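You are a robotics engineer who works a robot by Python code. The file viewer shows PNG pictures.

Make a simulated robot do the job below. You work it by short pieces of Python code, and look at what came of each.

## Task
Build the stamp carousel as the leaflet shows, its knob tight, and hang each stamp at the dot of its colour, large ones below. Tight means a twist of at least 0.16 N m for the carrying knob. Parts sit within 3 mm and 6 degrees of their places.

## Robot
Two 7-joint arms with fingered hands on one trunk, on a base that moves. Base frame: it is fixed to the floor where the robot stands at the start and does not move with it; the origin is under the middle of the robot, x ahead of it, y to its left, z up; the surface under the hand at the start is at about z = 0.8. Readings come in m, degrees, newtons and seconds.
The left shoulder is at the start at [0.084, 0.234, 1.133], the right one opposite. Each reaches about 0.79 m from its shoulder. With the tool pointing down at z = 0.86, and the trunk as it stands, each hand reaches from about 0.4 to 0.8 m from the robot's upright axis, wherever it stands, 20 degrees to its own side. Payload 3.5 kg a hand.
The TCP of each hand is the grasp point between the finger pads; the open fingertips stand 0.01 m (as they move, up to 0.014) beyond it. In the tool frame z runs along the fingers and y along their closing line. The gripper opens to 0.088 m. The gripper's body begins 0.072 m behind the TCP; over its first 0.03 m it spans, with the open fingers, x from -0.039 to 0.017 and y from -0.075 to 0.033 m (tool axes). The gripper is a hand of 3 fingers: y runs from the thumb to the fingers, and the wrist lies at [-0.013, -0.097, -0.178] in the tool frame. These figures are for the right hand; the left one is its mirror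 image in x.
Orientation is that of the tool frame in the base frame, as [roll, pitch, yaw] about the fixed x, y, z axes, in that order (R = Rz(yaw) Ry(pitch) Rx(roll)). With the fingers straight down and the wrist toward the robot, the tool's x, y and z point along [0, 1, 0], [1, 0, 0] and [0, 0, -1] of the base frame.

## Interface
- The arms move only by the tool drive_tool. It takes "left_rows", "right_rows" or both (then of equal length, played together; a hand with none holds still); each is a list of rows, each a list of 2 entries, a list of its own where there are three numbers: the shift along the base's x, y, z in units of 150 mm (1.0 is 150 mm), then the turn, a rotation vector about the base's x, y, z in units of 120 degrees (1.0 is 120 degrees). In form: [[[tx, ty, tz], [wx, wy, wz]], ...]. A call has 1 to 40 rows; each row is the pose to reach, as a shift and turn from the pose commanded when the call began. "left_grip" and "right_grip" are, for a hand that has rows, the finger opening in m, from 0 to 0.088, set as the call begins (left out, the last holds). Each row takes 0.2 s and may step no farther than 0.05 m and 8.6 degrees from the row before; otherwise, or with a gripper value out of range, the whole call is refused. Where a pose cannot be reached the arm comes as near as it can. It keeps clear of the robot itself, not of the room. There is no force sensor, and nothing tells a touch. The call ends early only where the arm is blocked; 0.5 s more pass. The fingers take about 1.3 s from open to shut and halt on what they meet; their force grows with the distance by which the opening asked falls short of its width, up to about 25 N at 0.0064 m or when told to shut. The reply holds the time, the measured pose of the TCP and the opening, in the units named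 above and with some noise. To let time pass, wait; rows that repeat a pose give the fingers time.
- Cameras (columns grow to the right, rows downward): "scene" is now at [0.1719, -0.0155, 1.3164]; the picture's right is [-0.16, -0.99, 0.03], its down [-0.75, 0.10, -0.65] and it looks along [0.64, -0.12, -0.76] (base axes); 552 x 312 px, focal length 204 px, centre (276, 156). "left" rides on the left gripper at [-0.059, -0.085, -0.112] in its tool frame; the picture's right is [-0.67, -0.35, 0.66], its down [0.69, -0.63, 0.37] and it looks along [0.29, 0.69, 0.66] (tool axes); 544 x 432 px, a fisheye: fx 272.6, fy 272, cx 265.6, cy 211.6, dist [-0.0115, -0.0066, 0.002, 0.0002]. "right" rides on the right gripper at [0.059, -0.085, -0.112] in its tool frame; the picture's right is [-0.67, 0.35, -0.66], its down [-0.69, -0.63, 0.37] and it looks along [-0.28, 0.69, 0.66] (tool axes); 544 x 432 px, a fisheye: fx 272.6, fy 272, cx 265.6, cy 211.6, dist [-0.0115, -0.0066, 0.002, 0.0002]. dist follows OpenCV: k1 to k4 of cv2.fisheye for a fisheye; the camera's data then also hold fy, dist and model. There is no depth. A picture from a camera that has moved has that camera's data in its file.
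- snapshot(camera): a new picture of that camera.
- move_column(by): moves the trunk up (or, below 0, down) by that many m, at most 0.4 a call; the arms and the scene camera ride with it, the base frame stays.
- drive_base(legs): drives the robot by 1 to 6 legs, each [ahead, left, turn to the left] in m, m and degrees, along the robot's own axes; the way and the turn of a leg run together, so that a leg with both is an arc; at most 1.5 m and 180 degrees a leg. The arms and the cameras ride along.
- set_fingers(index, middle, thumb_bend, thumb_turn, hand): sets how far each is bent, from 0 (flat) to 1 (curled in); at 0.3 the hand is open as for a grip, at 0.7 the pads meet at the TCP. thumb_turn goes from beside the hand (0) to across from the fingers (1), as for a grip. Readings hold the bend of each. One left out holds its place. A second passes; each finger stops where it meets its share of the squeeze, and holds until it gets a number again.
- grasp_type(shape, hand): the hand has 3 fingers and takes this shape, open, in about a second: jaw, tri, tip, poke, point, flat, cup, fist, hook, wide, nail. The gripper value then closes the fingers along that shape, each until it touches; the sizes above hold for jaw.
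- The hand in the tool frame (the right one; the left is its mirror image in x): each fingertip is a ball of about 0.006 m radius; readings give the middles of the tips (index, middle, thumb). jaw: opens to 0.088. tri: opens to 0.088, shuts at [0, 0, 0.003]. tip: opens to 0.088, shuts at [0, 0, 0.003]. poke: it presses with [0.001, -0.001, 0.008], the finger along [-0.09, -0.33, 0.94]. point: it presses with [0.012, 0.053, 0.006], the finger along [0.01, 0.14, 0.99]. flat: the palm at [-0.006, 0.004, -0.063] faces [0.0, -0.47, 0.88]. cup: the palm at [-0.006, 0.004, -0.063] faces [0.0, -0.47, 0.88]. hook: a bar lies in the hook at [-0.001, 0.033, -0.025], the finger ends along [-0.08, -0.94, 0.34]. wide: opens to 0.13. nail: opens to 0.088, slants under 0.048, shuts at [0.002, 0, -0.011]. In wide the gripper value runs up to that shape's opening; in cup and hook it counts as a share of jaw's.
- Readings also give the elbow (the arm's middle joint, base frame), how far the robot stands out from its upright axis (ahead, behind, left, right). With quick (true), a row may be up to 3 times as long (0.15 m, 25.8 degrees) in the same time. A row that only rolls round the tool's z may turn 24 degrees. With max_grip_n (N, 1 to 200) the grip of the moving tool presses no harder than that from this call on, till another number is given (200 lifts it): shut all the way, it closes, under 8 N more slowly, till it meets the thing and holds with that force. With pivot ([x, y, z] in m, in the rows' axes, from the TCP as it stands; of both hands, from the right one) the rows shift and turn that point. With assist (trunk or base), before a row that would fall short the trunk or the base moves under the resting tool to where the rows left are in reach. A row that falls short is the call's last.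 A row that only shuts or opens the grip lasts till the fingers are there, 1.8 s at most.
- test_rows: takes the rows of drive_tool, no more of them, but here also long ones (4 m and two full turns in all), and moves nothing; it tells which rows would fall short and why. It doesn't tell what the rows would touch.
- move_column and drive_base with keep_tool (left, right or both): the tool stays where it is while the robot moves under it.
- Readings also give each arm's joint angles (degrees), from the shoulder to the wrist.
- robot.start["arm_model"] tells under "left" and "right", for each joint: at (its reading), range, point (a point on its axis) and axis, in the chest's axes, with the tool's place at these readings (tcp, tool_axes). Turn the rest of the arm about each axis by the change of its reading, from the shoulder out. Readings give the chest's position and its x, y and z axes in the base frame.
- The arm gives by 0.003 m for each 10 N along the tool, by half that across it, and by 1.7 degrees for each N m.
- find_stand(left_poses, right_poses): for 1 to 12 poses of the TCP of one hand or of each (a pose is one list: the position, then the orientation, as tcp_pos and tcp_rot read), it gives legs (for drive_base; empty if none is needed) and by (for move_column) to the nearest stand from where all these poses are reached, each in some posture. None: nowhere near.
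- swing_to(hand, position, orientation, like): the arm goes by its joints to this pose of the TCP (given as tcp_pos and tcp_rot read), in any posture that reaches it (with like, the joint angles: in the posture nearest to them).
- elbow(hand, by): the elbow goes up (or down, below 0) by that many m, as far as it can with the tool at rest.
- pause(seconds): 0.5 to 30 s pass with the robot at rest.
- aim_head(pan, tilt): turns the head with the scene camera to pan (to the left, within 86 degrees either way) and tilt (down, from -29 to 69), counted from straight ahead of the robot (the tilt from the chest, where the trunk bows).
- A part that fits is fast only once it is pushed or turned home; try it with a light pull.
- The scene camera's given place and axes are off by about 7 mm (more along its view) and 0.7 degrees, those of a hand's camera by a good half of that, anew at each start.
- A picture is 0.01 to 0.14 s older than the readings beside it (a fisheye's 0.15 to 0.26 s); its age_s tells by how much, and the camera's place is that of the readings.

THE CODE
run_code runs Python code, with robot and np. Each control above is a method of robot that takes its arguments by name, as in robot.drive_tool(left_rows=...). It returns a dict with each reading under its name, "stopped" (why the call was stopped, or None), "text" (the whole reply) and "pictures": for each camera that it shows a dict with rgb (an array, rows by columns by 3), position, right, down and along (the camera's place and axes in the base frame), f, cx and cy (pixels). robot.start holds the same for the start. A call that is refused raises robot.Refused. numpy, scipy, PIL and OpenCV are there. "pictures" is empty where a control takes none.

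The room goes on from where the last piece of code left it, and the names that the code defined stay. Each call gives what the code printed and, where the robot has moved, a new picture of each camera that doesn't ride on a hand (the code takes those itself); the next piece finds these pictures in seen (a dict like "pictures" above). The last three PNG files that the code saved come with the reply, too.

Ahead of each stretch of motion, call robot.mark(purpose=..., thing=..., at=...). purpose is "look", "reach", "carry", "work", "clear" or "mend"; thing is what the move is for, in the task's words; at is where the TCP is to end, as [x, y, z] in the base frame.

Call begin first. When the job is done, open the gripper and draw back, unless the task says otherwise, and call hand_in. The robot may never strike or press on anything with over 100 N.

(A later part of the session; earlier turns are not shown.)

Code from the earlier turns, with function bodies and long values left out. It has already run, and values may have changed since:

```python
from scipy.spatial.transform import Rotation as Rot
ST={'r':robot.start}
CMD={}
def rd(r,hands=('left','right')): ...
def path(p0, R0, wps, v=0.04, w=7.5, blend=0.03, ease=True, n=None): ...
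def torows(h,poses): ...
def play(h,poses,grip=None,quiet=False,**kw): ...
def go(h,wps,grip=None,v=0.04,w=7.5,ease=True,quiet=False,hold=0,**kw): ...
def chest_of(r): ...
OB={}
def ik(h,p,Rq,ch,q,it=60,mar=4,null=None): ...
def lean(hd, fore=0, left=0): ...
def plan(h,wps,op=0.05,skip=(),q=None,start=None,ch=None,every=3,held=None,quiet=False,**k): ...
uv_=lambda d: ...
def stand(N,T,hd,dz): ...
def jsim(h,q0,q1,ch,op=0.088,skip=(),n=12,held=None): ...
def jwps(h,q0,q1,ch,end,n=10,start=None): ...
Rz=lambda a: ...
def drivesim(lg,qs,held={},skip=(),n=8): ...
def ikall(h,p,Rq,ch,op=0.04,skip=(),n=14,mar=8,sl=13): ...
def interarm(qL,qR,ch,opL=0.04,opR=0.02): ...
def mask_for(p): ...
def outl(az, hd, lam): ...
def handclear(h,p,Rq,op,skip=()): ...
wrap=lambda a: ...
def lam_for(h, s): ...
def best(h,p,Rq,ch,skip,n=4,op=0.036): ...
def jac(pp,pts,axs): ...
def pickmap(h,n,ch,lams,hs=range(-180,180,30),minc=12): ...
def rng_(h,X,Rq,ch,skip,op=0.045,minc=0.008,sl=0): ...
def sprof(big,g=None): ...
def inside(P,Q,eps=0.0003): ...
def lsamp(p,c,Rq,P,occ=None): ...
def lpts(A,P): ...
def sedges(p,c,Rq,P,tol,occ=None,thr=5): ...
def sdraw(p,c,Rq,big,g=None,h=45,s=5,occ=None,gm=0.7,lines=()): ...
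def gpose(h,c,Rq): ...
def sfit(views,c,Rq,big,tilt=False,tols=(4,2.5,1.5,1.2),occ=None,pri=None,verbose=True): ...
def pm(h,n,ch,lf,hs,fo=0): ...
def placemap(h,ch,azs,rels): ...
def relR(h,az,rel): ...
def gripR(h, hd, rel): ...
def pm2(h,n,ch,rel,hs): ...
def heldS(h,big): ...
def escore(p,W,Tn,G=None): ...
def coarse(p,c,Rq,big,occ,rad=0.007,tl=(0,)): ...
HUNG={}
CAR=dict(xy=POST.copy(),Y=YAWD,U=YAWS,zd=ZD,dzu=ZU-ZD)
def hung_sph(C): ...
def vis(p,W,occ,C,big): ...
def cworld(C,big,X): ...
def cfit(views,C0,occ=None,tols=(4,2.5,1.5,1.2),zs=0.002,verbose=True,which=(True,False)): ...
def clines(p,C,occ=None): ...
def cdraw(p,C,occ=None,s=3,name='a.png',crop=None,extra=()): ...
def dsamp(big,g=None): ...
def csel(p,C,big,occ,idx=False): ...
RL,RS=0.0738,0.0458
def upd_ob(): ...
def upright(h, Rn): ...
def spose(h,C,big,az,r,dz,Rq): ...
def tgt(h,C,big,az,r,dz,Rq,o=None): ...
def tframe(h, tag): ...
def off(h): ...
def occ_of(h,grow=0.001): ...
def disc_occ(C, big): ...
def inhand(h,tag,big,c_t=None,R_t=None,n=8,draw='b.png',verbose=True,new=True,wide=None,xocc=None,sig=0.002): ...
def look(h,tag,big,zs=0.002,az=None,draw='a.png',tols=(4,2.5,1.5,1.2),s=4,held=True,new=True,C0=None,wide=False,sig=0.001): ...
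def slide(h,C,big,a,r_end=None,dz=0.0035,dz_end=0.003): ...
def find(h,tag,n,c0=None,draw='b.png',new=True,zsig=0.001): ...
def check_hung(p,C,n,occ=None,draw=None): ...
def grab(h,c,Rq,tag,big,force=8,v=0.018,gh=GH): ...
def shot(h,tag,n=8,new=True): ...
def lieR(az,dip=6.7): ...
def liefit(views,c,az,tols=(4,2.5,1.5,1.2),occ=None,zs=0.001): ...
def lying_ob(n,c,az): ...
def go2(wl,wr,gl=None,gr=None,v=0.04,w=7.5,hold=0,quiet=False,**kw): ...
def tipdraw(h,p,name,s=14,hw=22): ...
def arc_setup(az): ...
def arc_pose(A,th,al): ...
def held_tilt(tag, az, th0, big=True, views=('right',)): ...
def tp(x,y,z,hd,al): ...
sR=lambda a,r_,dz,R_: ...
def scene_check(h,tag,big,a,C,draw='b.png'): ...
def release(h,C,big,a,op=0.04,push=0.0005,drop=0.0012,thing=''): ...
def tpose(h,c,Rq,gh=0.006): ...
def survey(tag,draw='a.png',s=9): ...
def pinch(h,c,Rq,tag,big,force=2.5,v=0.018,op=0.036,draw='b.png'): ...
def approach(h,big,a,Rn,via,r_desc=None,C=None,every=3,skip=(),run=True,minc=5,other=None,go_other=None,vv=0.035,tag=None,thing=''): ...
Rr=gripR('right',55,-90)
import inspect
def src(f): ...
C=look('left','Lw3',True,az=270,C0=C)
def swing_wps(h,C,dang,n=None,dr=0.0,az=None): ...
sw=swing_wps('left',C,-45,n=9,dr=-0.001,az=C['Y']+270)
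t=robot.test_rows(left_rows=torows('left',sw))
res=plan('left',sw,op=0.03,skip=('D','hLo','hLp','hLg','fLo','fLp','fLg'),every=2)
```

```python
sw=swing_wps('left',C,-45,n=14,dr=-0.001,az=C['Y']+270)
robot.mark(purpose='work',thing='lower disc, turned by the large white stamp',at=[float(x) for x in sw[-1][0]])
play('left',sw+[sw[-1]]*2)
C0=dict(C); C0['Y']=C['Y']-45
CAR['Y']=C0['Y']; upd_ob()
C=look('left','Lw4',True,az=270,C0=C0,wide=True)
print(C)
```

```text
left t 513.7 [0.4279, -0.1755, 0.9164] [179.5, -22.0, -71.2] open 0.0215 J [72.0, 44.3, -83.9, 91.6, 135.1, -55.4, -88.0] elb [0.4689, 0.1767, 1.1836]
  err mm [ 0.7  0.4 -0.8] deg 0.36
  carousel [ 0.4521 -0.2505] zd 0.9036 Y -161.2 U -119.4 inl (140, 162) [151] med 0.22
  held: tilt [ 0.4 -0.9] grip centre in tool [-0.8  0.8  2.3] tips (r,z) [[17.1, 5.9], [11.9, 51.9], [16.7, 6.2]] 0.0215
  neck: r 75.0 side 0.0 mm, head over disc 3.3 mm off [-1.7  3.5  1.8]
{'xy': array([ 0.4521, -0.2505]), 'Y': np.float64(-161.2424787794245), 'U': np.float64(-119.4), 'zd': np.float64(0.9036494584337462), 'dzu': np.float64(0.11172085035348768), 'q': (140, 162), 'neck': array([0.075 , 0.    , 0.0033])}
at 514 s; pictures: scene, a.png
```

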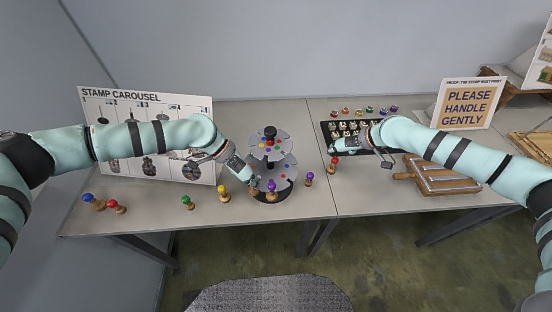

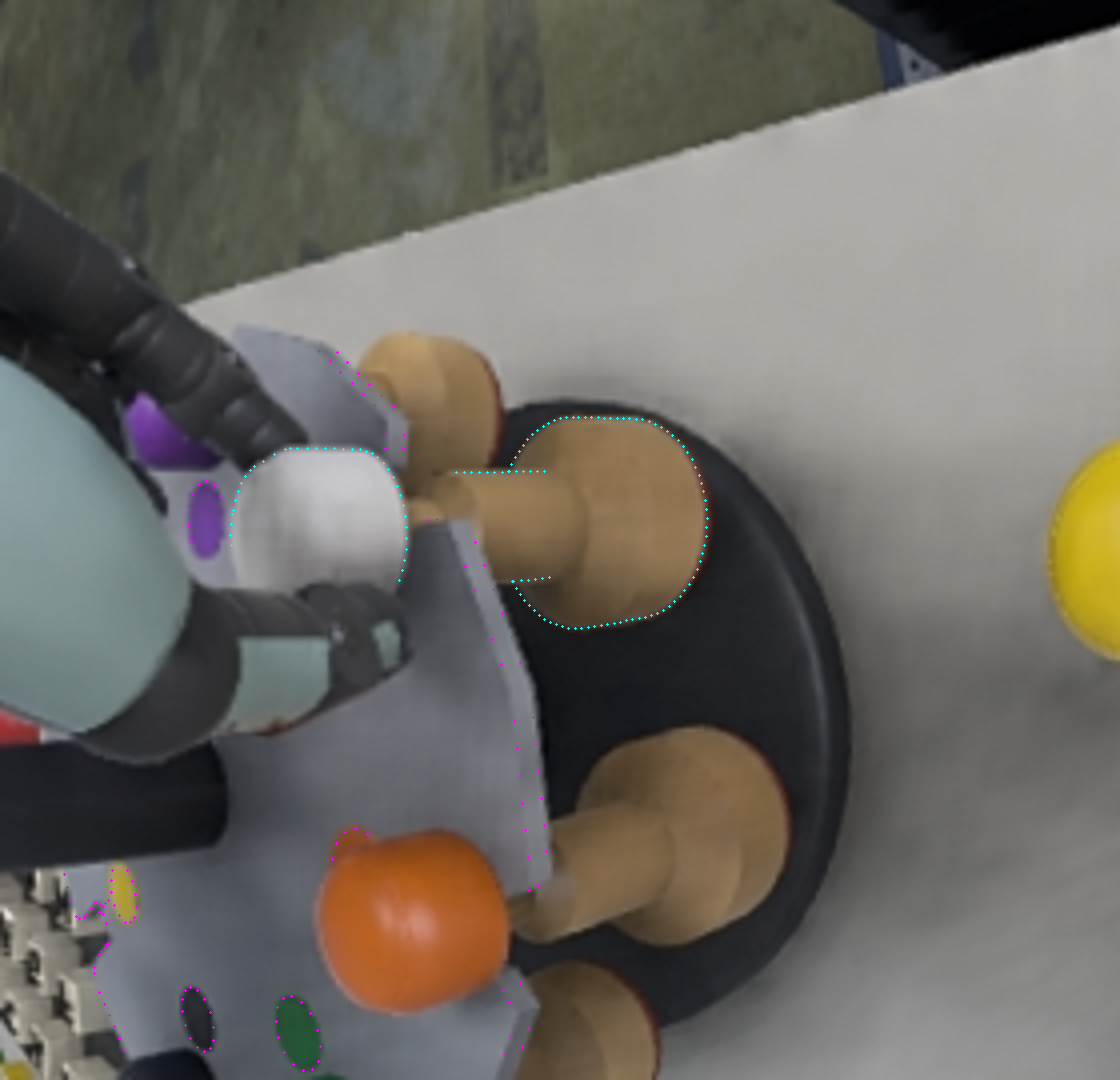

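```python
src(pm2); src(gripR); src(relR); src(tpose); src(survey); src(upd_ob); src(plan)
print(OB['Lb'],OB['sr'],OB['Lr'])
```

```text
pm2 : np array|self OB n [] 0 [] n 0 [] 'L' bool(==) to L1 0.87 to L2 0.858 CALL X o hs to L16 hd ikall h, X gripR h, hd rel CALL ch 0.045 n 3 0 6 ('n', 'sl', 'mar') CALL res, res r_ to L8 r_, r_ 1 [] 6 [] -100 bool(>) to L7 to L5 r_ to L5 res r_ res to L10 to L3 res 0 [] 0 [] 0.004 bool(>) to L11 to L3 o append|self hd int res 0 [] 0 [] 1000 * CALL res 0 [] 2 [] int res 0 [] 1 [] 6 [] CALL '%d%%' 100 np mean|self res r_ to L14 r_, r_ 0 [] 0.004 > to L13 r_ CALL * % CALL to L3 o RET r_ r_
gripR : h 'left' bool(==) to L1 1 to L2 -1 sg relR h, hd 180 - sg, rel * - rel CALL RET
relR : h 'left' bool(==) to L1 1 to L2 -1 sg np interp|self rel (-90, -60, 60, 90) (22, 18, 16, 14) CALL lam outl az, az 180 + sg, rel * + lam CALL RET
tpose : np array|self c CALL 0 0 gh + Rq apply|self TIP h [] CALL - Rq RET
survey : three tag 16 ('scene',) CALL 0 [] ps oc ('left', 'right') to L2 h oc append|self armsph h np array|self ST 'r' [] h '_joint angles' + [] CALL chest_of ST 'r' [] CALL ST 'r' [] h '_opening' + [] CALL CALL to L1 np vstack|self oc CALL oc cfit ps CAR oc (3, 2, 1.5, 1.2) ('tols',) CALL Cs hung_sph Cs CALL hs HUNG to L14 n HUNG n [] big, a np array|self Cs 'xy' [] Cs 'zd' [] big to L4 0 to L5 Cs 'dzu' [] + 0.006 + CALL big to L6 RL to L7 RS uv_ big to L8 Cs 'Y' [] to L9 Cs 'U' [] a + CALL * + c vis ps, c None [] oc, Cs big CALL 0 [] to L10 to L3 check_hung ps, Cs n np vstack|self oc, hs np hypot hs None None None 2 [] c None 2 - T CALL 0.02 > [] big to L11 disc_occ Cs False CALL to L12 + CALL CALL to L3 proj ps np array|self Cs 'xy' [] 0.95 CALL CALL astype|self int CALL u show ps s, u 0 [] 52 - u 1 [] 48 - u 0 [] 52 + u 1 [] 48 + draw CALL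 Cs RET Exception to L19 e print '  hung' n 'not seen' CALL None e e to L3 None e e
upd_ob : CAR 'xy' [] P_ CAR 'zd' [] zd, zd CAR 'dzu' [] + zu OB update|self P_ 0.08 0.8 0.818 P_ 0.013 0.8 0.9 P_ 0.09 zd 0.004 - zd P_ 0.013 0.9 1.04 P_ 0.062 zu 0.004 - zu P_ 0.0157 1.035 1.067 ('base', 'slS', 'D', 'slL', 'd_on', 'knob') CALL HUNG items|self CALL to L14 n big, a P_, big to L2 RL to L3 RS uv_ big to L4 CAR 'Y' [] to L5 CAR 'U' [] a + CALL None 2 * + c, big to L6 zd to L7 zu z c 0.0125 z 0.045 - z 0.0165 + OB 'h' n + [] c, big to L8 0.018 to L9 0.0133 z, big to L10 0.06 to L11 0.048 - z, big to L12 0.04 to L13 0.028 - OB 'f' n + [] to L1 None
plan : ST 'r' [] r, q to L1 np array|self r, h '_joint angles' + [] CALL to L2 np array|self q CALL q, ch to L3 chest_of r CALL ch path start to L4 CMD h [] wps INTRINSIC_LIST_TO_TUPLE 0.015 3 False ('v', 'w', 'ease') CALL ps (999,) worst False fail enumerate ps CALL to L12 i p Rq ik h p Rq ch, q 1 ('mar',) CALL q2 ok np abs|self q2 q - CALL max|self CALL jump q2 q armsph h, q ch, op CALL sp held to L6 np vstack|self sp np c_ p held None None None 3 [] Rq as_matrix|self CALL T @ + held None None 3 [] [] CALL sp env sp skip CALL e sorted <code object <genexpr> at 0x7fe4ef4b39b0, file "code23", line 10> e items|self CALL CALL CALL l min <code object <genexpr> at 0x7fe4eed15cb0, file "code23", line 11> e items|self CALL CALL CALL la min worst l 0 [] CALL worst, fail ok to L7 jump 25 > |= fail quiet to L8 to L5 i, every % 0 bool(==) to L9 i len ps CALL 1 - bool(==) to L9 ok to L9 to L5 print i np round|self p 3 CALL ok to L10 '' to L11 'FAIL' np round|self q CALL astype|self int CALL 'elbz %.2f' fk h, q ch CALL 2 [] 3 [] 2 [] % l None 2 'arm' la 'body' round bodyd sp ch CALL 1000 * CALL CALL to L5 q, worst fail RET
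(array([0.6391, 0.2685]), 0.017, 0.8, 0.88) (array([0.5909, 0.213 ]), 0.014, 0.8, 0.867) (array([ 0.3902, -0.4714]), 0.017, 0.8, 0.88)
at 514 s; pictures: none, as the robot has not moved
```

```python
CAR.update({k:C[k] for k in ('Y',)}); upd_ob()
ch=chest_of(ST['r'])
print(pm2('left','Lb',ch,-90,[-60,-40,-25,-10,5,20,40,55]))
print(pm2('left','Ly',ch,-90,[-130,-110,-90,-70,-50,-30,-10,10,30]))
pc,Rc=CMD['left']; a_=C['Y']+270
ret=(pc+0.032*uv_(a_)+[0,0,0.012],Rc,0.02)
for hd in (-25,-10,10,30):
    Rl=gripR('left',hd,-90)
    pl=tpose('left',[*OB['Lb'][0],0.861],Rl)[0]+[0,0,0.036]
    w=[ret,(np.array([0.44,-0.09,0.965]),gripR('left',-50,-90),0.04),(np.array([0.59,0.2,0.96]),Rl,0.04),(pl,Rl)]
    print(hd,np.round(pl,4)); print(plan('left',w,op=0.04,skip=('D','Lb'),every=6))
```

```text
[(-40, 19, 'sill', 19, '100%'), (-25, 35, 'sill', 43, '100%'), (-10, 36, 'sill', 113, '100%'), (5, 29, 'sill', 119, '100%'), (20, 23, 'sill', 124, '100%'), (40, 16, 'sill', 113, '100%'), (55, 11, 'sill', 135, '100%')]
[(-110, 30, 'D', 116, '100%'), (-90, 26, 'D', -2, '100%'), (-70, 20, 'D', 28, '100%'), (-50, 21, 'D', 117, '100%'), (-30, 29, 'D', 137, '100%'), (-10, 29, 'hLp', 129, '100%'), (10, 7, 'd_on', 160, '100%')]
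-25 [0.6396 0.2672 0.9048]
0 [ 0.421 -0.158  0.924]  [ 72  48 -84  96 134 -54 -87] elbz 1.19 [(27, 'hLp', 1), (31, 'hLo', 2)] arm (37, 'd_on', 13) body 206
6 [ 0.42  -0.138  0.934]  [ 75  55 -90 108 119 -37 -70] elbz 1.22 [(45, 'hLp', 1), (52, 'Ly', 2)] arm (62, 'd_on', 13) body 196
12 [ 0.424 -0.129  0.94 ]  [  82   58 -100  117   81  -22  -25] elbz 1.25 [(46, 'd_on', 7), (54, 'Ly', 2)] arm (72, 'd_on', 13) body 167
18 [ 0.428 -0.12   0.946]  [ 70  60 -86 124  56 -41  17] elbz 1.21 [(41, 'd_on', 7), (54, 'hLo', 1)] arm (79, 'd_on', 13) body 133
24 [ 0.431 -0.111  0.952]  [ 64  58 -80 129  49 -62  44] elbz 1.19 [(40, 'd_on', 7), (55, 'hLo', 1)] arm (83, 'd_on', 13) body 111
30 [ 0.435 -0.102  0.957]  [ 63  54 -77 131  50 -84  68] elbz 1.17 [(45, 'd_on', 6), (61, 'hLo', 1)] arm (85, 'd_on', 13) body 103
36 [ 0.439 -0.093  0.963]  [  63   49  -76  131   59 -107   92] elbz 1.16 [(47, 'd_on', 6), (67, 'hLo', 0)] arm (85, 'd_on', 13) body 97
42 [0.513 0.05  0.963]  [ 55  75 -72 135  55 -93  91] elbz 1.21 [(67, 'wall', 24), (87, 'sg', 0)] arm (67, 'wall', 24) body 133
48 [0.603 0.217 0.946]  [ 46  95 -71 119  46 -59  77] elbz 1.27 [(32, 'wall', 24), (70, 'sr', 2)] arm (32, 'wall', 24) body 259
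53 [0.64  0.267 0.905]  [ 42  93 -74 104  40 -44  70] elbz 1.25 [(32, 'wall', 24), (35, 'sill', 4)] arm (32, 'wall', 24) body 308
(array([ 41.7791,  92.5168, -73.6948, 104.168 ,  40.0306, -43.9111,  70.2861]), (27, 'hLp', 1), np.False_)
-10 [0.6399 0.2674 0.9048]
0 [ 0.421 -0.158  0.924]  [ 72  48 -84  96 134 -54 -87] elbz 1.19 [(27, 'hLp', 1), (31, 'hLo', 2)] arm (37, 'd_on', 13) body 206
6 [ 0.42  -0.138  0.934]  [ 75  55 -90 108 119 -37 -70] elbz 1.22 [(45, 'hLp', 1), (52, 'Ly', 2)] arm (62, 'd_on', 13) body 196
12 [ 0.424 -0.129  0.94 ]  [  82   58 -100  117   81  -22  -24] elbz 1.25 [(46, 'd_on', 7), (54, 'Ly', 2)] arm (72, 'd_on', 13) body 167
18 [ 0.428 -0.12   0.946]  [ 70  60 -86 124  56 -41  17] elbz 1.21 [(41, 'd_on', 7), (54, 'hLo', 1)] arm (79, 'd_on', 13) body 133
24 [ 0.431 -0.111  0.952]  [ 64  58 -80 129  49 -62  44] elbz 1.19 [(40, 'd_on', 7), (55, 'hLo', 1)] arm (83, 'd_on', 13) body 111
30 [ 0.435 -0.102  0.957]  [ 63  54 -77 131  50 -84  68] elbz 1.17 [(45, 'd_on', 6), (61, 'hLo', 1)] arm (85, 'd_on', 13) body 103
36 [ 0.439 -0.093  0.963]  [  63   49  -76  131   59 -107   92] elbz 1.16 [(47, 'd_on', 6), (67, 'hLo', 0)] arm (85, 'd_on', 13) body 97
42 [ 0.486 -0.002  0.963]  [  58   63  -73  134   62 -109  101] elbz 1.18 [(89, 'sg', 2), (92, 'Ly', 0)] arm (105, 'wall', 24) body 110
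48 [0.553 0.129 0.961]  [ 52  83 -70 129  59 -92  98] elbz 1.23 [(48, 'wall', 24), (112, 'sr', 1)] arm (48, 'wall', 24) body 181
54 [0.61  0.227 0.938]  [ 46  90 -70 115  54 -74  90] elbz 1.25 [(36, 'wall', 24), (62, 'sr', 2)] arm (36, 'wall', 24) body 265
58 [0.64  0.267 0.905]  [ 43  89 -72 104  48 -61  84] elbz 1.24 [(27, 'sill', 4), (35, 'wall', 24)] arm (35, 'wall', 24) body 299
(array([ 43.0189,  88.7668, -71.7813, 103.9172,  47.8992, -61.2505,  83.8053]), (27, 'hLp', 1), np.False_)
10 [0.6402 0.2677 0.9048]
0 [ 0.421 -0.158  0.924]  [ 72  48 -84  96 134 -54 -87] elbz 1.19 [(27, 'hLp', 1), (31, 'hLo', 2)] arm (37, 'd_on', 13) body 206
6 [ 0.42  -0.138  0.934]  [ 75  55 -90 108 119 -37 -70] elbz 1.22 [(45, 'hLp', 1), (52, 'Ly', 2)] arm (62, 'd_on', 13) body 196
12 [ 0.424 -0.129  0.94 ]  [  82   58 -100  117   81  -22  -25] elbz 1.25 [(46, 'd_on', 7), (54, 'Ly', 2)] arm (72, 'd_on', 13) body 167
18 [ 0.428 -0.12   0.946]  [ 70  60 -86 124  56 -41  16] elbz 1.21 [(41, 'd_on', 7), (54, 'hLo', 1)] arm (78, 'd_on', 13) body 133
24 [ 0.431 -0.111  0.951]  [ 64  58 -80 129  49 -62  44] elbz 1.19 [(40, 'd_on', 7), (55, 'hLo', 1)] arm (83, 'd_on', 13) body 112
30 [ 0.435 -0.102  0.957]  [ 63  54 -77 131  50 -84  68] elbz 1.17 [(45, 'd_on', 7), (61, 'hLo', 1)] arm (85, 'd_on', 13) body 103
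36 [ 0.439 -0.093  0.963]  [  63   49  -76  131   59 -106   91] elbz 1.16 [(47, 'd_on', 6), (67, 'hLo', 0)] arm (85, 'd_on', 13) body 97
42 [ 0.469 -0.034  0.964]  [  60   55  -74  132   66 -117  107] elbz 1.17 [(76, 'Ly', 0), (99, 'sg', 2)] arm (126, 'd_on', 13) body 104
48 [0.514 0.053 0.963]  [  57   68  -71  131   69 -115  114] elbz 1.19 [(87, 'wall', 24), (90, 'sg', 0)] arm (87, 'wall', 24) body 134
54 [0.558 0.139 0.961]  [  53   79  -69  125   71 -109  116] elbz 1.22 [(58, 'wall', 24), (102, 'sr', 1)] arm (58, 'wall', 24) body 192
60 [0.603 0.218 0.946]  [ 50  84 -68 113  70 -99 112] elbz 1.23 [(46, 'wall', 24), (70, 'sr', 2)] arm (46, 'wall', 24) body 256
65 [0.64  0.268 0.905]  [ 45  83 -69 100  60 -82 101] elbz 1.22 [(16, 'sill', 4), (45, 'wall', 24)] arm (45, 'wall', 24) body 293
(array([ 45.0108,  82.6546, -69.0767,  99.9421,  60.452 , -82.4578, 100.5923]), (16, 'sill', 4), np.False_)
30 [0.6404 0.2682 0.9048]
0 [ 0.421 -0.158  0.924]  [ 72  48 -84  96 134 -54 -87] elbz 1.19 [(27, 'hLp', 1), (31, 'hLo', 2)] arm (37, 'd_on', 13) body 206
6 [ 0.42  -0.138  0.934]  [ 75  55 -90 108 119 -37 -70] elbz 1.22 [(45, 'hLp', 1), (52, 'Ly', 2)] arm (62, 'd_on', 13) body 196
12 [ 0.424 -0.129  0.94 ]  [  82   58 -100  117   82  -22  -26] elbz 1.25 [(46, 'd_on', 7), (54, 'Ly', 2)] arm (71, 'd_on', 13) body 167
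18 [ 0.428 -0.12   0.946]  [ 70  60 -87 124  56 -41  16] elbz 1.21 [(41, 'd_on', 7), (54, 'hLo', 1)] arm (78, 'd_on', 13) body 133
24 [ 0.431 -0.111  0.951]  [ 65  58 -80 129  49 -61  44] elbz 1.19 [(40, 'd_on', 7), (54, 'hLo', 1)] arm (83, 'd_on', 13) body 112
30 [ 0.435 -0.102  0.957]  [ 63  54 -77 131  50 -83  67] elbz 1.17 [(45, 'd_on', 7), (61, 'hLo', 1)] arm (85, 'd_on', 13) body 103
36 [ 0.439 -0.093  0.963]  [  63   49  -76  131   59 -106   91] elbz 1.16 [(47, 'd_on', 6), (67, 'hLo', 0)] arm (85, 'd_on', 13) body 97
42 [ 0.461 -0.05   0.964]  [  62   52  -74  131   68 -120  109] elbz 1.16 [(74, 'Ly', 0), (88, 'd_on', 9)] arm (112, 'd_on', 13) body 102
48 [0.494 0.015 0.963]  [  59   60  -72  131   74 -125  122] elbz 1.18 [(86, 'sg', 0), (110, 'Ly', 0)] arm (116, 'wall', 24) body 122
54 [0.528 0.08  0.962]  [  58   68  -71  126   81 -126  131] elbz 1.19 [(90, 'wall', 24), (98, 'sg', 2)] arm (90, 'wall', 24) body 159
60 [0.561 0.144 0.961]  [  57   74  -70  119   86 -125  136] elbz 1.21 [(72, 'wall', 24), (96, 'sr', 1)] arm (72, 'wall', 24) body 207
66 [0.596 0.208 0.953]  [  55   77  -68  107   88 -120  135] elbz 1.22 [(62, 'wall', 24), (77, 'sr', 0)] arm (62, 'wall', 24) body 258
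72 [0.64  0.268 0.905]  [  48   76  -67   92   74 -101  117] elbz 1.20 [(6, 'sill', 7), (44, 'sr', 2)] arm (47, 'sill', 13) body 292
(array([  47.7473,   76.2764,  -67.2963,   92.2614,   73.9849, -100.5368,  117.1884]), (6, 'sill', 7), np.False_)
at 514 s; pictures: none, as the robot has not moved
```

```python
Rl=gripR('left',-15,-90)
pl=tpose('left',[*OB['Lb'][0],0.861],Rl)[0]+[0,0,0.036]
w=[ret,(np.array([0.43,-0.085,0.96]),gripR('left',-140,-90),0.04),(np.array([0.50,0.04,0.965]),gripR('left',-75,-90),0.04),(np.array([0.605,0.215,0.955]),Rl,0.04),(pl,Rl)]
print(plan('left',w,op=0.04,skip=('D','Lb'),every=4))
t=robot.test_rows(left_rows=torows('left',path(*CMD['left'],w,v=0.045))); print(t['text'][:200], len(path(*CMD['left'],w,v=0.045)))
```

```text
0 [ 0.421 -0.158  0.924]  [ 72  48 -84  96 134 -54 -87] elbz 1.19 [(27, 'hLp', 1), (31, 'hLo', 2)] arm (37, 'd_on', 13) body 206
4 [ 0.423 -0.118  0.943]  [ 73  58 -86 108 127 -45 -78] elbz 1.22 [(56, 'Ly', 2), (66, 'd_on', 7)] arm (81, 'd_on', 13) body 203
8 [ 0.43  -0.084  0.96 ]  [ 75  68 -90 117 117 -35 -66] elbz 1.25 [(72, 'Ly', 2), (84, 'd_on', 4)] arm (107, 'wall', 24) body 195
12 [ 0.443 -0.061  0.961]  [ 78  73 -96 122 101 -26 -48] elbz 1.26 [(76, 'Ly', 0), (93, 'wall', 24)] arm (93, 'wall', 24) body 180
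16 [ 0.456 -0.038  0.962]  [ 76  77 -96 126  78 -24 -21] elbz 1.27 [(75, 'Ly', 0), (78, 'wall', 24)] arm (78, 'wall', 24) body 168
20 [ 0.469 -0.015  0.963]  [ 69  81 -89 130  61 -29   3] elbz 1.26 [(63, 'wall', 24), (79, 'Ly', 0)] arm (63, 'wall', 24) body 158
24 [0.482 0.008 0.964]  [ 62  84 -82 132  51 -37  23] elbz 1.25 [(53, 'wall', 24), (88, 'sg', 2)] arm (53, 'wall', 24) body 150
28 [0.495 0.031 0.965]  [ 57  86 -78 134  46 -44  39] elbz 1.25 [(47, 'wall', 24), (87, 'sg', 0)] arm (47, 'wall', 24) body 146
32 [0.513 0.061 0.964]  [ 54  89 -76 134  43 -51  51] elbz 1.25 [(42, 'wall', 24), (87, 'sg', 0)] arm (42, 'wall', 24) body 152
36 [0.534 0.096 0.962]  [ 52  91 -75 133  42 -55  62] elbz 1.26 [(38, 'wall', 24), (101, 'sg', 0)] arm (38, 'wall', 24) body 168
40 [0.555 0.131 0.96 ]  [ 51  93 -74 130  44 -60  71] elbz 1.26 [(36, 'wall', 24), (108, 'sr', 2)] arm (36, 'wall', 24) body 189
44 [0.576 0.166 0.958]  [ 50  93 -74 126  47 -65  78] elbz 1.26 [(35, 'wall', 24), (89, 'sr', 2)] arm (35, 'wall', 24) body 216
48 [0.596 0.201 0.956]  [ 50  93 -74 121  52 -70  85] elbz 1.26 [(35, 'wall', 24), (80, 'sr', 2)] arm (35, 'wall', 24) body 247
52 [0.62  0.238 0.933]  [ 48  92 -75 113  49 -64  84] elbz 1.26 [(35, 'wall', 24), (58, 'sill', 1)] arm (35, 'wall', 24) body 279
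55 [0.64  0.267 0.905]  [ 45  90 -76 104  45 -55  81] elbz 1.24 [(29, 'sill', 4), (35, 'wall', 24)] arm (35, 'wall', 24) body 301
(array([ 45.3544,  90.4037, -75.9765, 104.3214,  44.6292, -54.9488,  80.5181]), (27, 'hLp', 1), np.False_)
every row is in reach
left fingertips at the last pose, as now bent (base frame): [[0.659, 0.264, 0.902], [0.636, 0.259, 0.948], [0.626, 0.273, 0.902]] 25
at 514 s; pictures: scene
```

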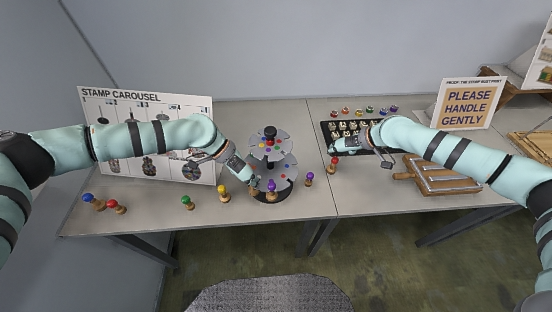

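```python
release('left',C,True,270,drop=0.0023,thing='large white stamp')
HUNG['Lw']=(True,270); upd_ob()
pc,Rc=CMD['left']
w[0]=(pc+0.032*uv_(a_)+[0,0,0.012],Rc,0.02)
robot.mark(purpose='reach',thing='large blue stamp',at=[float(x) for x in pl])
go('left',w,v=0.04,hold=2)
Cs=survey('Lw5')
```

```text
left t 521.9 [0.6402, 0.2665, 0.9037] [179.8, -21.9, 75.1] open 0.0386 J [48.3, 92.2, -78.7, 106.2, 44.6, -54.9, 81.8] elb [0.3688, 0.4024, 1.2489]
  err mm [ 0.4 -0.8 -1.1] deg 0.21
  carousel [ 0.4509 -0.2511] zd 0.9044 Y -161.4 U -108.1 inl (415, 491) [237, 243] med 0.29
  hung Lp r 73.2 side 0.5 dz -0.0
  hung Lo r 73.7 side 1.0 dz -0.0
  hung Lw r 74.7 side -1.0 dz -0.0
at 522 s; pictures: scene, a.png
```

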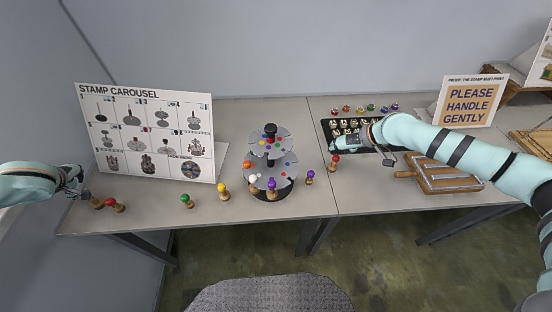

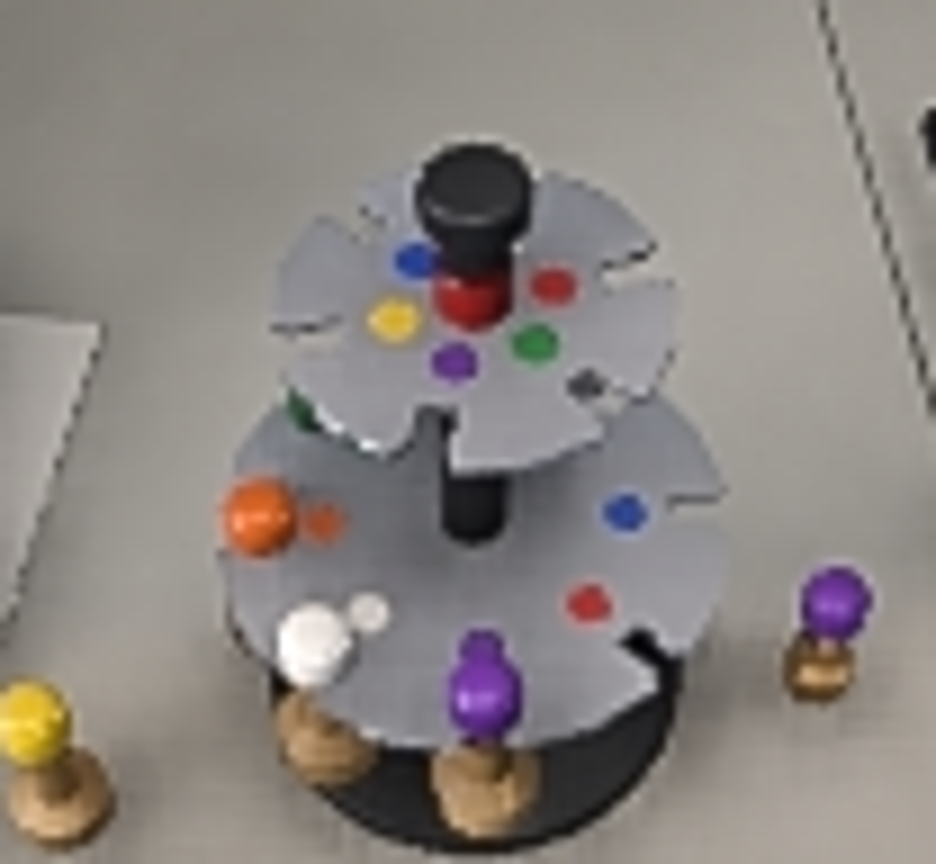

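```python
CAR.update(Y=-161.4,U=-164.0); upd_ob()
Cs=survey('Lw6')
CAR.update(Y=Cs['Y'],U=Cs['U']); upd_ob()
cr=find('right','Lr1','Lr',draw='b.png')
cb=find('left','Lb1','Lb',draw='c.png')
print(cr,cb)
```

```text
carousel [ 0.451  -0.2511] zd 0.9042 Y -161.5 U -162.9 inl (518, 548) [238, 299] med 0.23
  hung Lp r 73.2 side 0.6 dz -0.0
  hung Lo r 73.8 side 1.2 dz -0.0
  hung Lw r 74.7 side -0.8 dz -0.0
  stamp [ 0.3917 -0.4728  0.8603] tilt [0. 0.] n 175 inl 167 med 0.14
  off [-0.7  1.4  0.4]
  stamp [0.6398 0.2696 0.86  ] tilt [-0.  0.] n 185 inl 179 med 0.23
  off [-2.  -0.5  2. ]
[ 0.3917 -0.4728  0.8603] [0.6398 0.2696 0.86  ]
at 522 s; pictures: a.png, b.png, c.png
```

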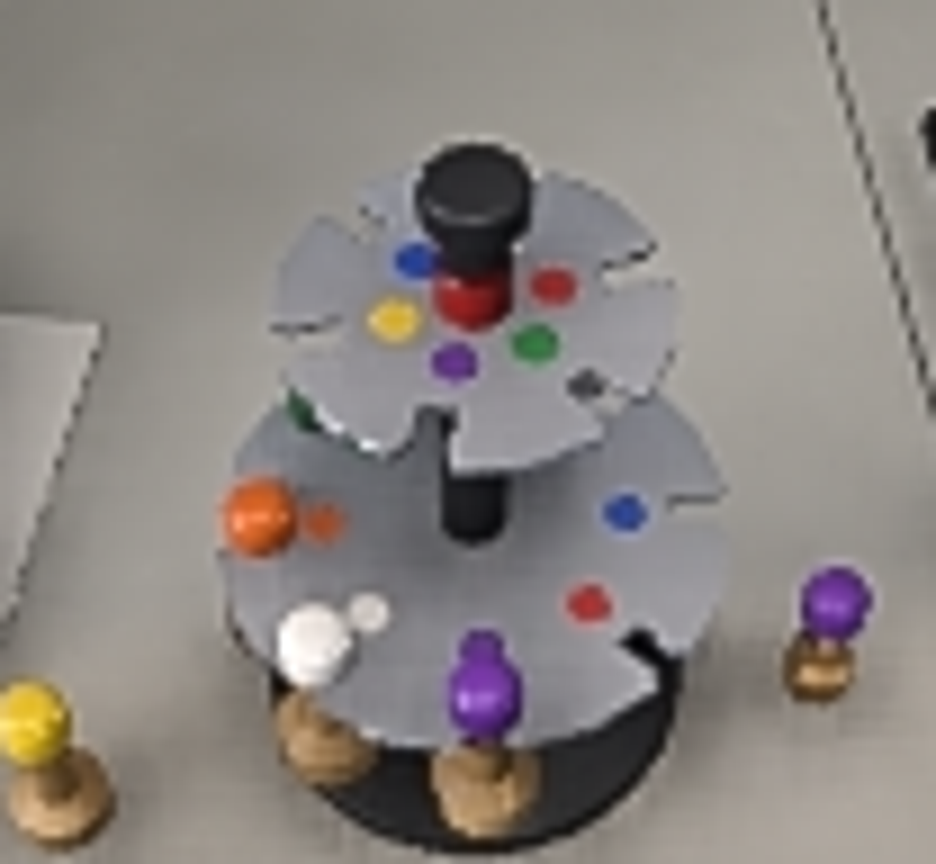

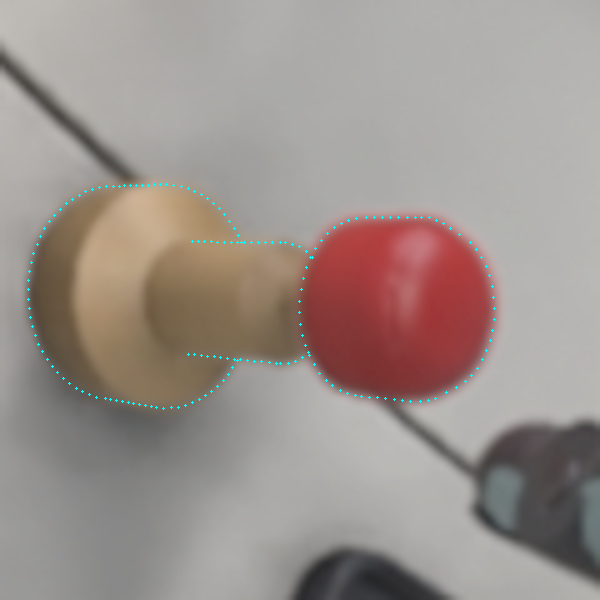

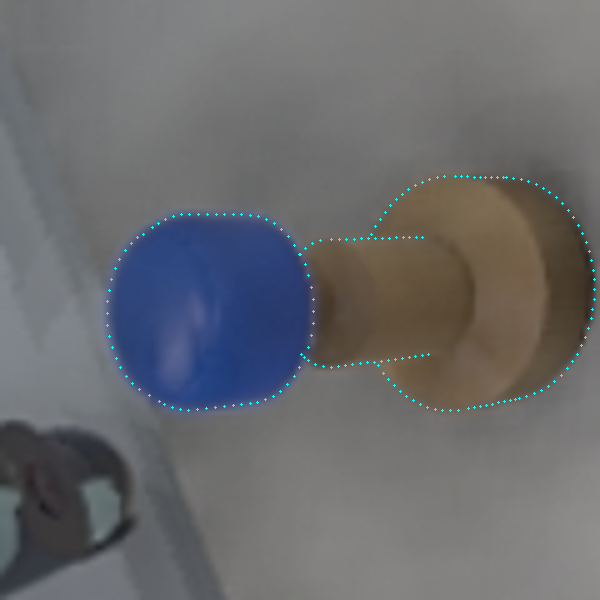

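```python
robot.mark(purpose='reach',thing='large red stamp',at=[float(cr[0]),float(cr[1]),0.869])
pinch('right',cr+[0,0,0.001],Rr,'Lr2',True)
OB.pop('Lr')
az=CAR['Y']+0
Rn=relR('right',az,-90)
p0=CMD['right'][0]
print(np.round(Rn.as_euler('xyz',degrees=True),1), np.round(Rr.as_euler('xyz',degrees=True),1))
Ri=upright('right',Rn)
from scipy.spatial.transform import Slerp
def mixR(Ra,Rb,t): return Ra*Rot.from_rotvec((Ra.inv()*Rb).as_rotvec()*t)
via=[(p0+[0,0,0.02],Rr,0.012),(np.array([0.365,-0.44,0.95]),mixR(Rr,Ri,0.3),0.04),(np.array([0.33,-0.34,0.955]),mixR(Rr,Ri,0.85),0.04)]
wr,Ri,ok=approach('right',True,0,Rn,via,every=4,minc=2)
print(ok)
```

```text
held: tilt [0.8 1.3] grip centre in tool [-0.1  0.4  2.4] tips (r,z) [[15.8, 6.1], [11.1, 49.6], [18.2, 5.2]] 0.0214
  tips from the grip centre (tool axes) [[-0.1, 15.8, 0.3], [0.7, -18.2, 0.1]]
[-180.    22.  -161.5] [180.  22. 145.]
0 [ 0.39  -0.47   0.882]  [ 43  62 -55  91 103 -43 -54] elbz 1.13 [(4, 'table', 32), (30, 'tray', 32)] arm (118, 'sp', 13) body 258
4 [ 0.375 -0.452  0.926]  [ 44  67 -52  97 114 -51 -60] elbz 1.15 [(48, 'table', 32), (55, 'sp', 32)] arm (144, 'd_on', 13) body 263
8 [ 0.359 -0.421  0.951]  [ 46  68 -51 101 122 -59 -66] elbz 1.16 [(35, 'sp', 32), (73, 'table', 32)] arm (135, 'd_on', 13) body 257
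12 [ 0.344 -0.381  0.953]  [ 46  66 -51 104 127 -65 -71] elbz 1.16 [(20, 'sp', 32), (60, 'D', 32)] arm (116, 'd_on', 13) body 245
16 [ 0.33  -0.341  0.955]  [ 48  64 -53 107 130 -71 -74] elbz 1.15 [(34, 'sp', 32), (41, 'D', 32)] arm (99, 'd_on', 13) body 218
20 [ 0.343 -0.288  0.923]  [ 50  54 -57 103 126 -73 -76] elbz 1.12 [(16, 'D', 34), (37, 'base', 32)] arm (52, 'd_on', 13) body 208
21 [ 0.354 -0.284  0.916]  [ 51  51 -58 100 126 -73 -76] elbz 1.12 [(3, 'D', 34), (26, 'base', 32)] arm (41, 'd_on', 13) body 208
worst (3, 'D', 34) in slot (10, 'hLp', 1) [ 53.  47. -59.  95. 126. -75. -77.] False every row is in reach
True
at 524 s; pictures: scene, b.png
```

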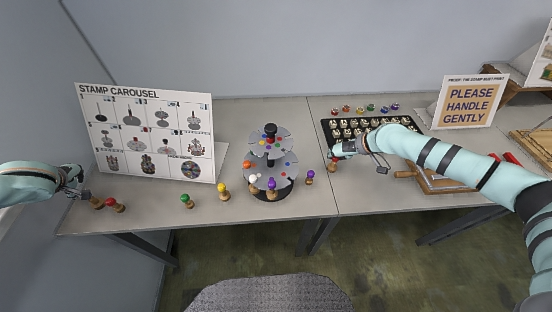

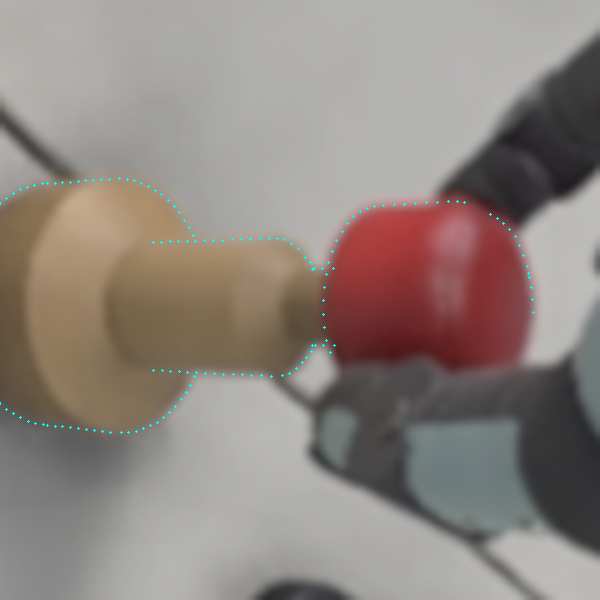

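```python
robot.mark(purpose='carry',thing='large red stamp',at=[float(x) for x in wr[-1][0]])
go('right',wr,v=0.032,hold=2)
C=look('right','Lr3',True,az=0,wide=True)
print(C)
```

```text
right t 527.3 [0.3548, -0.2848, 0.9145] [178.7, 21.3, -162.0] open 0.0214 J [50.8, 51.5, -57.9, 101.0, 125.3, -73.5, -75.8] elb [0.0779, -0.516, 1.1159]
  err mm [ 0.9 -0.9 -1.9] deg 0.41
  carousel [ 0.4496 -0.2512] zd 0.9057 Y -161.2 U -162.9 inl (148, 160) [149] med 0.19
  held: tilt [0.  1.1] grip centre in tool [0.  0.2 2. ] tips (r,z) [[16.5, 5.2], [11.7, 50.3], [17.9, 4.6]] 0.0214
  neck: r 100.2 side 0.1 mm, head over disc 2.7 mm off [-0.3 -0.1  0.1]
{'xy': array([ 0.4496, -0.2512]), 'Y': np.float64(-161.19244222942658), 'U': np.float64(-162.9318382816903), 'zd': np.float64(0.905748254162535), 'dzu': np.float64(0.11172085035348768), 'q': (148, 160), 'neck': array([0.1002, 0.0001, 0.0027])}
at 527 s; pictures: scene, a.png
```

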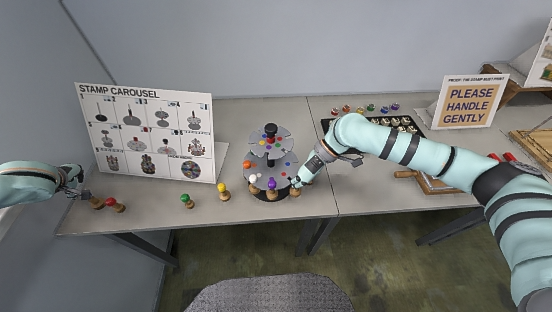

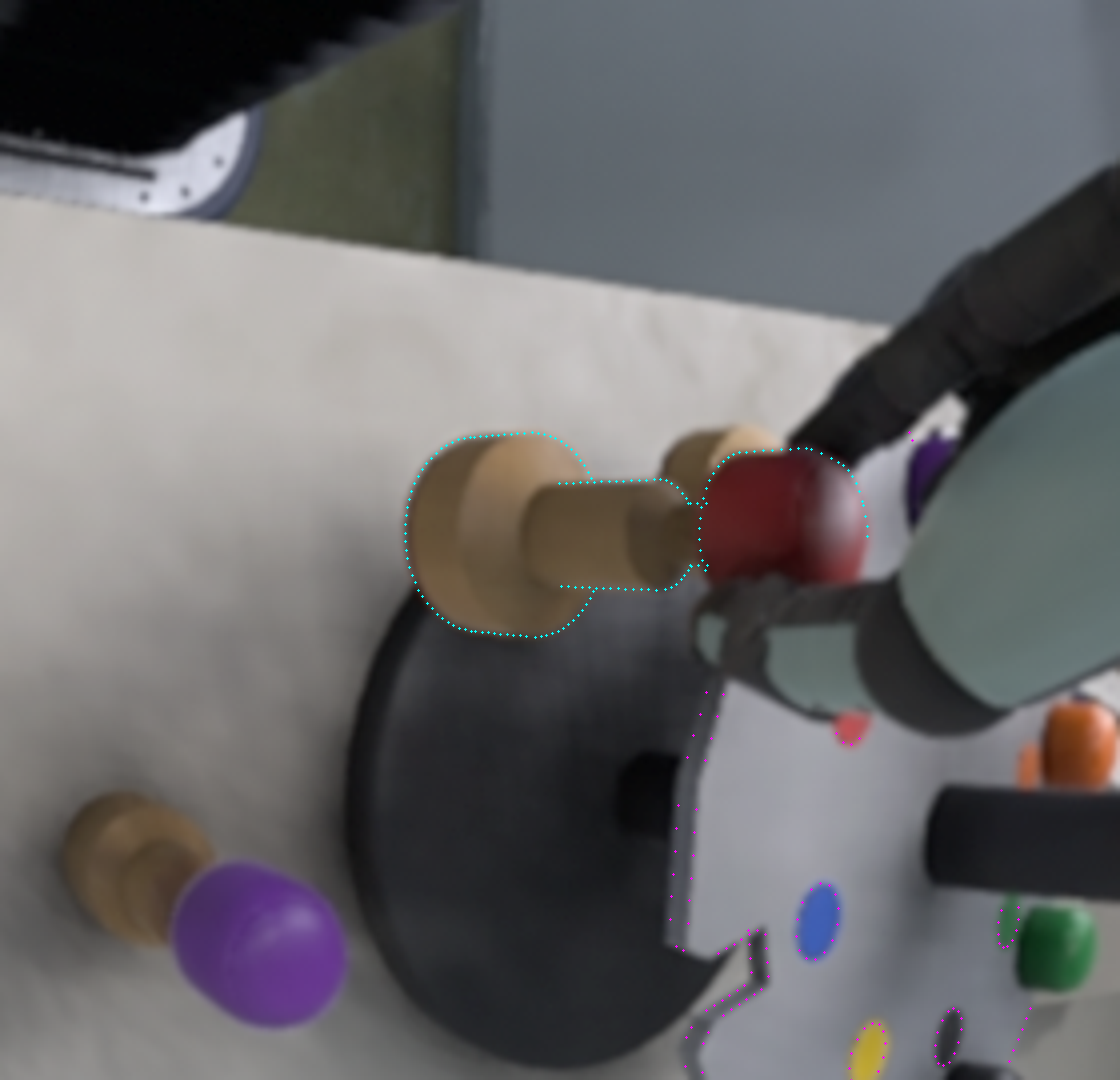

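```python
src(placemap); src(outl); src(lean); src(ikall); src(rng_); src(stand); src(jsim); src(jwps); src(heldS); src(upright)
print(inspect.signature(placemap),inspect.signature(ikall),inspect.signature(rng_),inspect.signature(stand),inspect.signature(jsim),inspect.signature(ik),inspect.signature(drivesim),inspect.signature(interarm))
```

```text
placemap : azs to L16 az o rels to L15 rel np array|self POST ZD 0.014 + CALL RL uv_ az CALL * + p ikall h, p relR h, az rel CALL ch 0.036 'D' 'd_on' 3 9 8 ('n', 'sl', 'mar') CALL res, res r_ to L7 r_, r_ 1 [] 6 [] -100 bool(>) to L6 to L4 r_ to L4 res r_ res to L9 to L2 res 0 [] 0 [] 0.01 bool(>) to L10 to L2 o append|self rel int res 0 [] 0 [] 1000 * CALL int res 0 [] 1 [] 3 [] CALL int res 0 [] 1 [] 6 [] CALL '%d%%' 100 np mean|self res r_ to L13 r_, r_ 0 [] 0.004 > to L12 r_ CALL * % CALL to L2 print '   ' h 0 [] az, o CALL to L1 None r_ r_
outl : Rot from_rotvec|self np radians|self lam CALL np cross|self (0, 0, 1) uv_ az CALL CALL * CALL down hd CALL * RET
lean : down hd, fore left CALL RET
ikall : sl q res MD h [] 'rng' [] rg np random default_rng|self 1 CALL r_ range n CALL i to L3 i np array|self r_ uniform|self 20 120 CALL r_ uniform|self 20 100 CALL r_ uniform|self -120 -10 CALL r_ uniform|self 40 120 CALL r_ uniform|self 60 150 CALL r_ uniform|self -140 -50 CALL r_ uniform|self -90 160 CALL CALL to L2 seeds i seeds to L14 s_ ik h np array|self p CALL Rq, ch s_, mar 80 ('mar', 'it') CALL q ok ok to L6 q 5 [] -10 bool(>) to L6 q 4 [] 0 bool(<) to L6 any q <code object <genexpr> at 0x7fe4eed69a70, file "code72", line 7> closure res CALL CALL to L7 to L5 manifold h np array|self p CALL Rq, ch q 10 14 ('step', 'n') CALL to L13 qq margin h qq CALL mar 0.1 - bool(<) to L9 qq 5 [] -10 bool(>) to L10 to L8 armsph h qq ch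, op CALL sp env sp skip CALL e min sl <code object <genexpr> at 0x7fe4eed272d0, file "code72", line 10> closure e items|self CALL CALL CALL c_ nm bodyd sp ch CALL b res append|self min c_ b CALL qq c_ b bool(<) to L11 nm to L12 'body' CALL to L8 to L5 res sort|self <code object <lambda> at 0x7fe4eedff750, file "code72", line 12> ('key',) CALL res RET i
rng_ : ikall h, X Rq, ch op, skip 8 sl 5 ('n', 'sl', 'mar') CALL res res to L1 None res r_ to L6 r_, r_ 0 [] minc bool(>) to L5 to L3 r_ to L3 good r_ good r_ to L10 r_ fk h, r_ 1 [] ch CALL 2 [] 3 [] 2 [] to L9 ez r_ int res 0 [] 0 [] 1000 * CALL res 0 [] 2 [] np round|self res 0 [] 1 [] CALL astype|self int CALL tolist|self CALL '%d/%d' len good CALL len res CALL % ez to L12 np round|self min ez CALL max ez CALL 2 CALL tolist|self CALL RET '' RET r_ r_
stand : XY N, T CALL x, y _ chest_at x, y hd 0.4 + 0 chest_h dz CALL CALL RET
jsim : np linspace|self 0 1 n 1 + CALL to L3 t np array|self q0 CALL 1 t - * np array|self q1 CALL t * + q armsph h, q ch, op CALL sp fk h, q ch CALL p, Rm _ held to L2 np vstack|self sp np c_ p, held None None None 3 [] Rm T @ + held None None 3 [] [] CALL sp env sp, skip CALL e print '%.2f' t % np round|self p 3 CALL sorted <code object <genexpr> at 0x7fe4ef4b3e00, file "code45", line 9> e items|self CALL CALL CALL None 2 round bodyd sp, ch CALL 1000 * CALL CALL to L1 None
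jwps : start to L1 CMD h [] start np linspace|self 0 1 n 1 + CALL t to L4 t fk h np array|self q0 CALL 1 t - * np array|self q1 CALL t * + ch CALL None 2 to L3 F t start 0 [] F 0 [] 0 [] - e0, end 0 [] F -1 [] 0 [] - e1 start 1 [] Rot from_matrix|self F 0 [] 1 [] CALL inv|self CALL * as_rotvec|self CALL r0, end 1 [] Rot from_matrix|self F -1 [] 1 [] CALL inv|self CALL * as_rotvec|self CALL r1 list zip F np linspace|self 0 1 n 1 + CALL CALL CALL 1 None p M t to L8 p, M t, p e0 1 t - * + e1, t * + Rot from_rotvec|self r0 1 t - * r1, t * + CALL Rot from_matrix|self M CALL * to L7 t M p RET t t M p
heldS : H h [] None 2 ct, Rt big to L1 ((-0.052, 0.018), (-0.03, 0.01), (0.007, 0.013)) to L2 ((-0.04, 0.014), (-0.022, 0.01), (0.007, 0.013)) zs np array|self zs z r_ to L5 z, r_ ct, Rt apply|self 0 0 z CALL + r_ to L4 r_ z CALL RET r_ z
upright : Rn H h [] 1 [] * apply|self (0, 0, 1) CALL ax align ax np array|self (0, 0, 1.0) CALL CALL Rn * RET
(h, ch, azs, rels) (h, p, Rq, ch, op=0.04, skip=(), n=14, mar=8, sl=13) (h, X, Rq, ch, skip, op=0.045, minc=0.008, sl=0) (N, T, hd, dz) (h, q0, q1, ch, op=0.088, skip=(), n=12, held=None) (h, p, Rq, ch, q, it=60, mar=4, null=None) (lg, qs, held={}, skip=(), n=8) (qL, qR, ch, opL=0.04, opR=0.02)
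at 527 s; pictures: none, as the robot has not moved
```

```python
import time
def upmap(h,ch,azs,rels):
    for az in azs:
        o=[]
        for rel in rels:
            p=np.array([*CAR['xy'],CAR['zd']+CAR['dzu']+0.012])+RS*uv_(az)
            res=ikall(h,p,relR(h,az,rel),ch,0.036,('D','d_on'),n=9,sl=3,mar=8)
            if not res: continue
            good=[r_ for r_ in res if r_[0]>0.004]
            o.append((rel,int(res[0][0]*1000),res[0][2],np.round(res[0][1]).astype(int).tolist(),'%d/%d'%(len(good),len(res))))
        print(h[0],az,o)
t0=time.time()
chB=chest_of(ST['r'])
chA=stand(0.169,0.2445,-90.1,0.11)
print(chA if not isinstance(chA,tuple) else [np.round(x,3) if isinstance(x,np.ndarray) else x for x in chA])
upmap('left',chB,range(17,300,30),(-90,90))
upmap('right',chB,range(47,360,30),(-90,90))
print(time.time()-t0)
```

```text
[array([0.256, 0.157, 1.233]), array([[ 0.005,  1.   , -0.   ],
       [-0.998,  0.005, -0.07 ],
       [-0.07 ,  0.001,  0.998]])]
l 17 [(90, 29, 'knob', [113, 39, -121, 89, 153, -19, -8], '25/25')]
l 47 [(90, 29, 'knob', [125, 36, -132, 106, 53, -20, 125], '27/27')]
l 77 [(-90, 28, 'knob', [76, 28, -56, 65, 155, -119, -82], '7/7'), (90, 29, 'knob', [89, 42, -83, 114, 76, -94, 144], '24/24')]
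l 107 [(-90, 28, 'knob', [73, 41, -62, 90, 135, -79, -67], '17/17')]
l 137 [(-90, 28, 'knob', [103, 47, -103, 108, 115, -25, -40], '24/24'), (90, 29, 'knob', [93, 16, -81, 93, 135, -156, -125], '10/10')]
l 167 [(-90, 28, 'knob', [41, 2, -27, 112, 67, -119, 10], '27/27'), (90, 29, 'knob', [100, 4, -86, 68, 155, -156, -105], '7/7')]
l 197 [(-90, 28, 'knob', [86, 27, -77, 108, 70, -93, 77], '25/25')]
l 227 [(-90, 28, 'knob', [52, -13, -35, 89, 38, -139, 73], '23/23')]
l 257 [(-90, 28, 'knob', [134, -10, -137, 65, 143, -72, 105], '16/16')]
l 287 [(-90, 28, 'knob', [106, -15, -105, 21, 133, -126, 131], '5/5')]
r 47 [(-90, 28, 'knob', [86, 11, -70, 77, 105, -150, 145], '14/14')]
r 77 [(-90, 28, 'knob', [45, -13, -29, 97, 31, -143, 68], '25/25')]
r 107 [(-90, 28, 'knob', [143, 13, -139, 114, 51, -32, 123], '25/26')]
r 137 [(-90, 28, 'knob', [37, 7, -23, 119, 70, -123, 14], '28/29'), (90, 29, 'knob', [100, 15, -89, 79, 156, -151, -103], '7/7')]
r 167 [(-90, 28, 'knob', [109, 55, -113, 115, 114, -16, -41], '21/21'), (90, 29, 'knob', [133, 13, -127, 100, 132, -81, -163], '12/12')]
r 197 [(-90, 28, 'knob', [78, 54, -74, 98, 141, -67, -74], '18/18')]
r 227 [(-90, 28, 'knob', [65, 33, -41, 75, 152, -129, -69], '8/8'), (90, 29, 'knob', [77, 49, -73, 121, 77, -104, 145], '22/22')]
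r 257 [(90, 29, 'knob', [125, 45, -135, 113, 46, -24, 132], '26/26')]
r 287 [(90, 29, 'knob', [80, 54, -76, 97, 103, -50, 35], '26/26')]
r 317 [(90, 29, 'knob', [58, 16, -15, 72, 106, -118, 11], '19/19')]
r 347 [(90, 29, 'knob', [72, 9, -15, 43, 119, -134, -13], '13/13')]
9.666807889938354
at 527 s; pictures: none, as the robot has not moved
```

```python
upmap('left',chA,range(-43,317,30),(-90,90))
```

```text
l -43 [(90, 29, 'knob', [79, 86, -87, 114, 122, -39, 4], '18/23')]
l -13 [(90, 29, 'knob', [118, 87, -136, 130, 55, -25, 89], '18/22')]
l 17 []
l 47 [(-90, 28, 'knob', [38, 73, -32, 114, 145, -92, -73], '11/15')]
l 77 [(-90, 28, 'knob', [116, 88, -133, 131, 142, -22, -88], '32/42')]
l 107 [(90, 29, 'knob', [90, 46, -87, 123, 154, -153, -88], '14/14')]
l 137 [(90, 29, 'knob', [120, 33, -122, 105, 156, -101, -117], '5/5')]
l 167 []
l 197 [(-90, 28, 'knob', [87, 45, -83, 122, 113, -142, 157], '13/13')]
l 227 [(-90, 28, 'knob', [107, 39, -106, 104, 126, -121, 164], '7/7')]
l 257 [(-90, 28, 'knob', [121, 29, -132, 88, 150, -102, 159], '3/3'), (90, 29, 'knob', [70, 57, -62, 83, 154, -100, -31], '6/11')]
l 287 [(90, 29, 'knob', [77, 73, -81, 97, 148, -64, -27], '10/17')]
at 527 s; pictures: none, as the robot has not moved
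```

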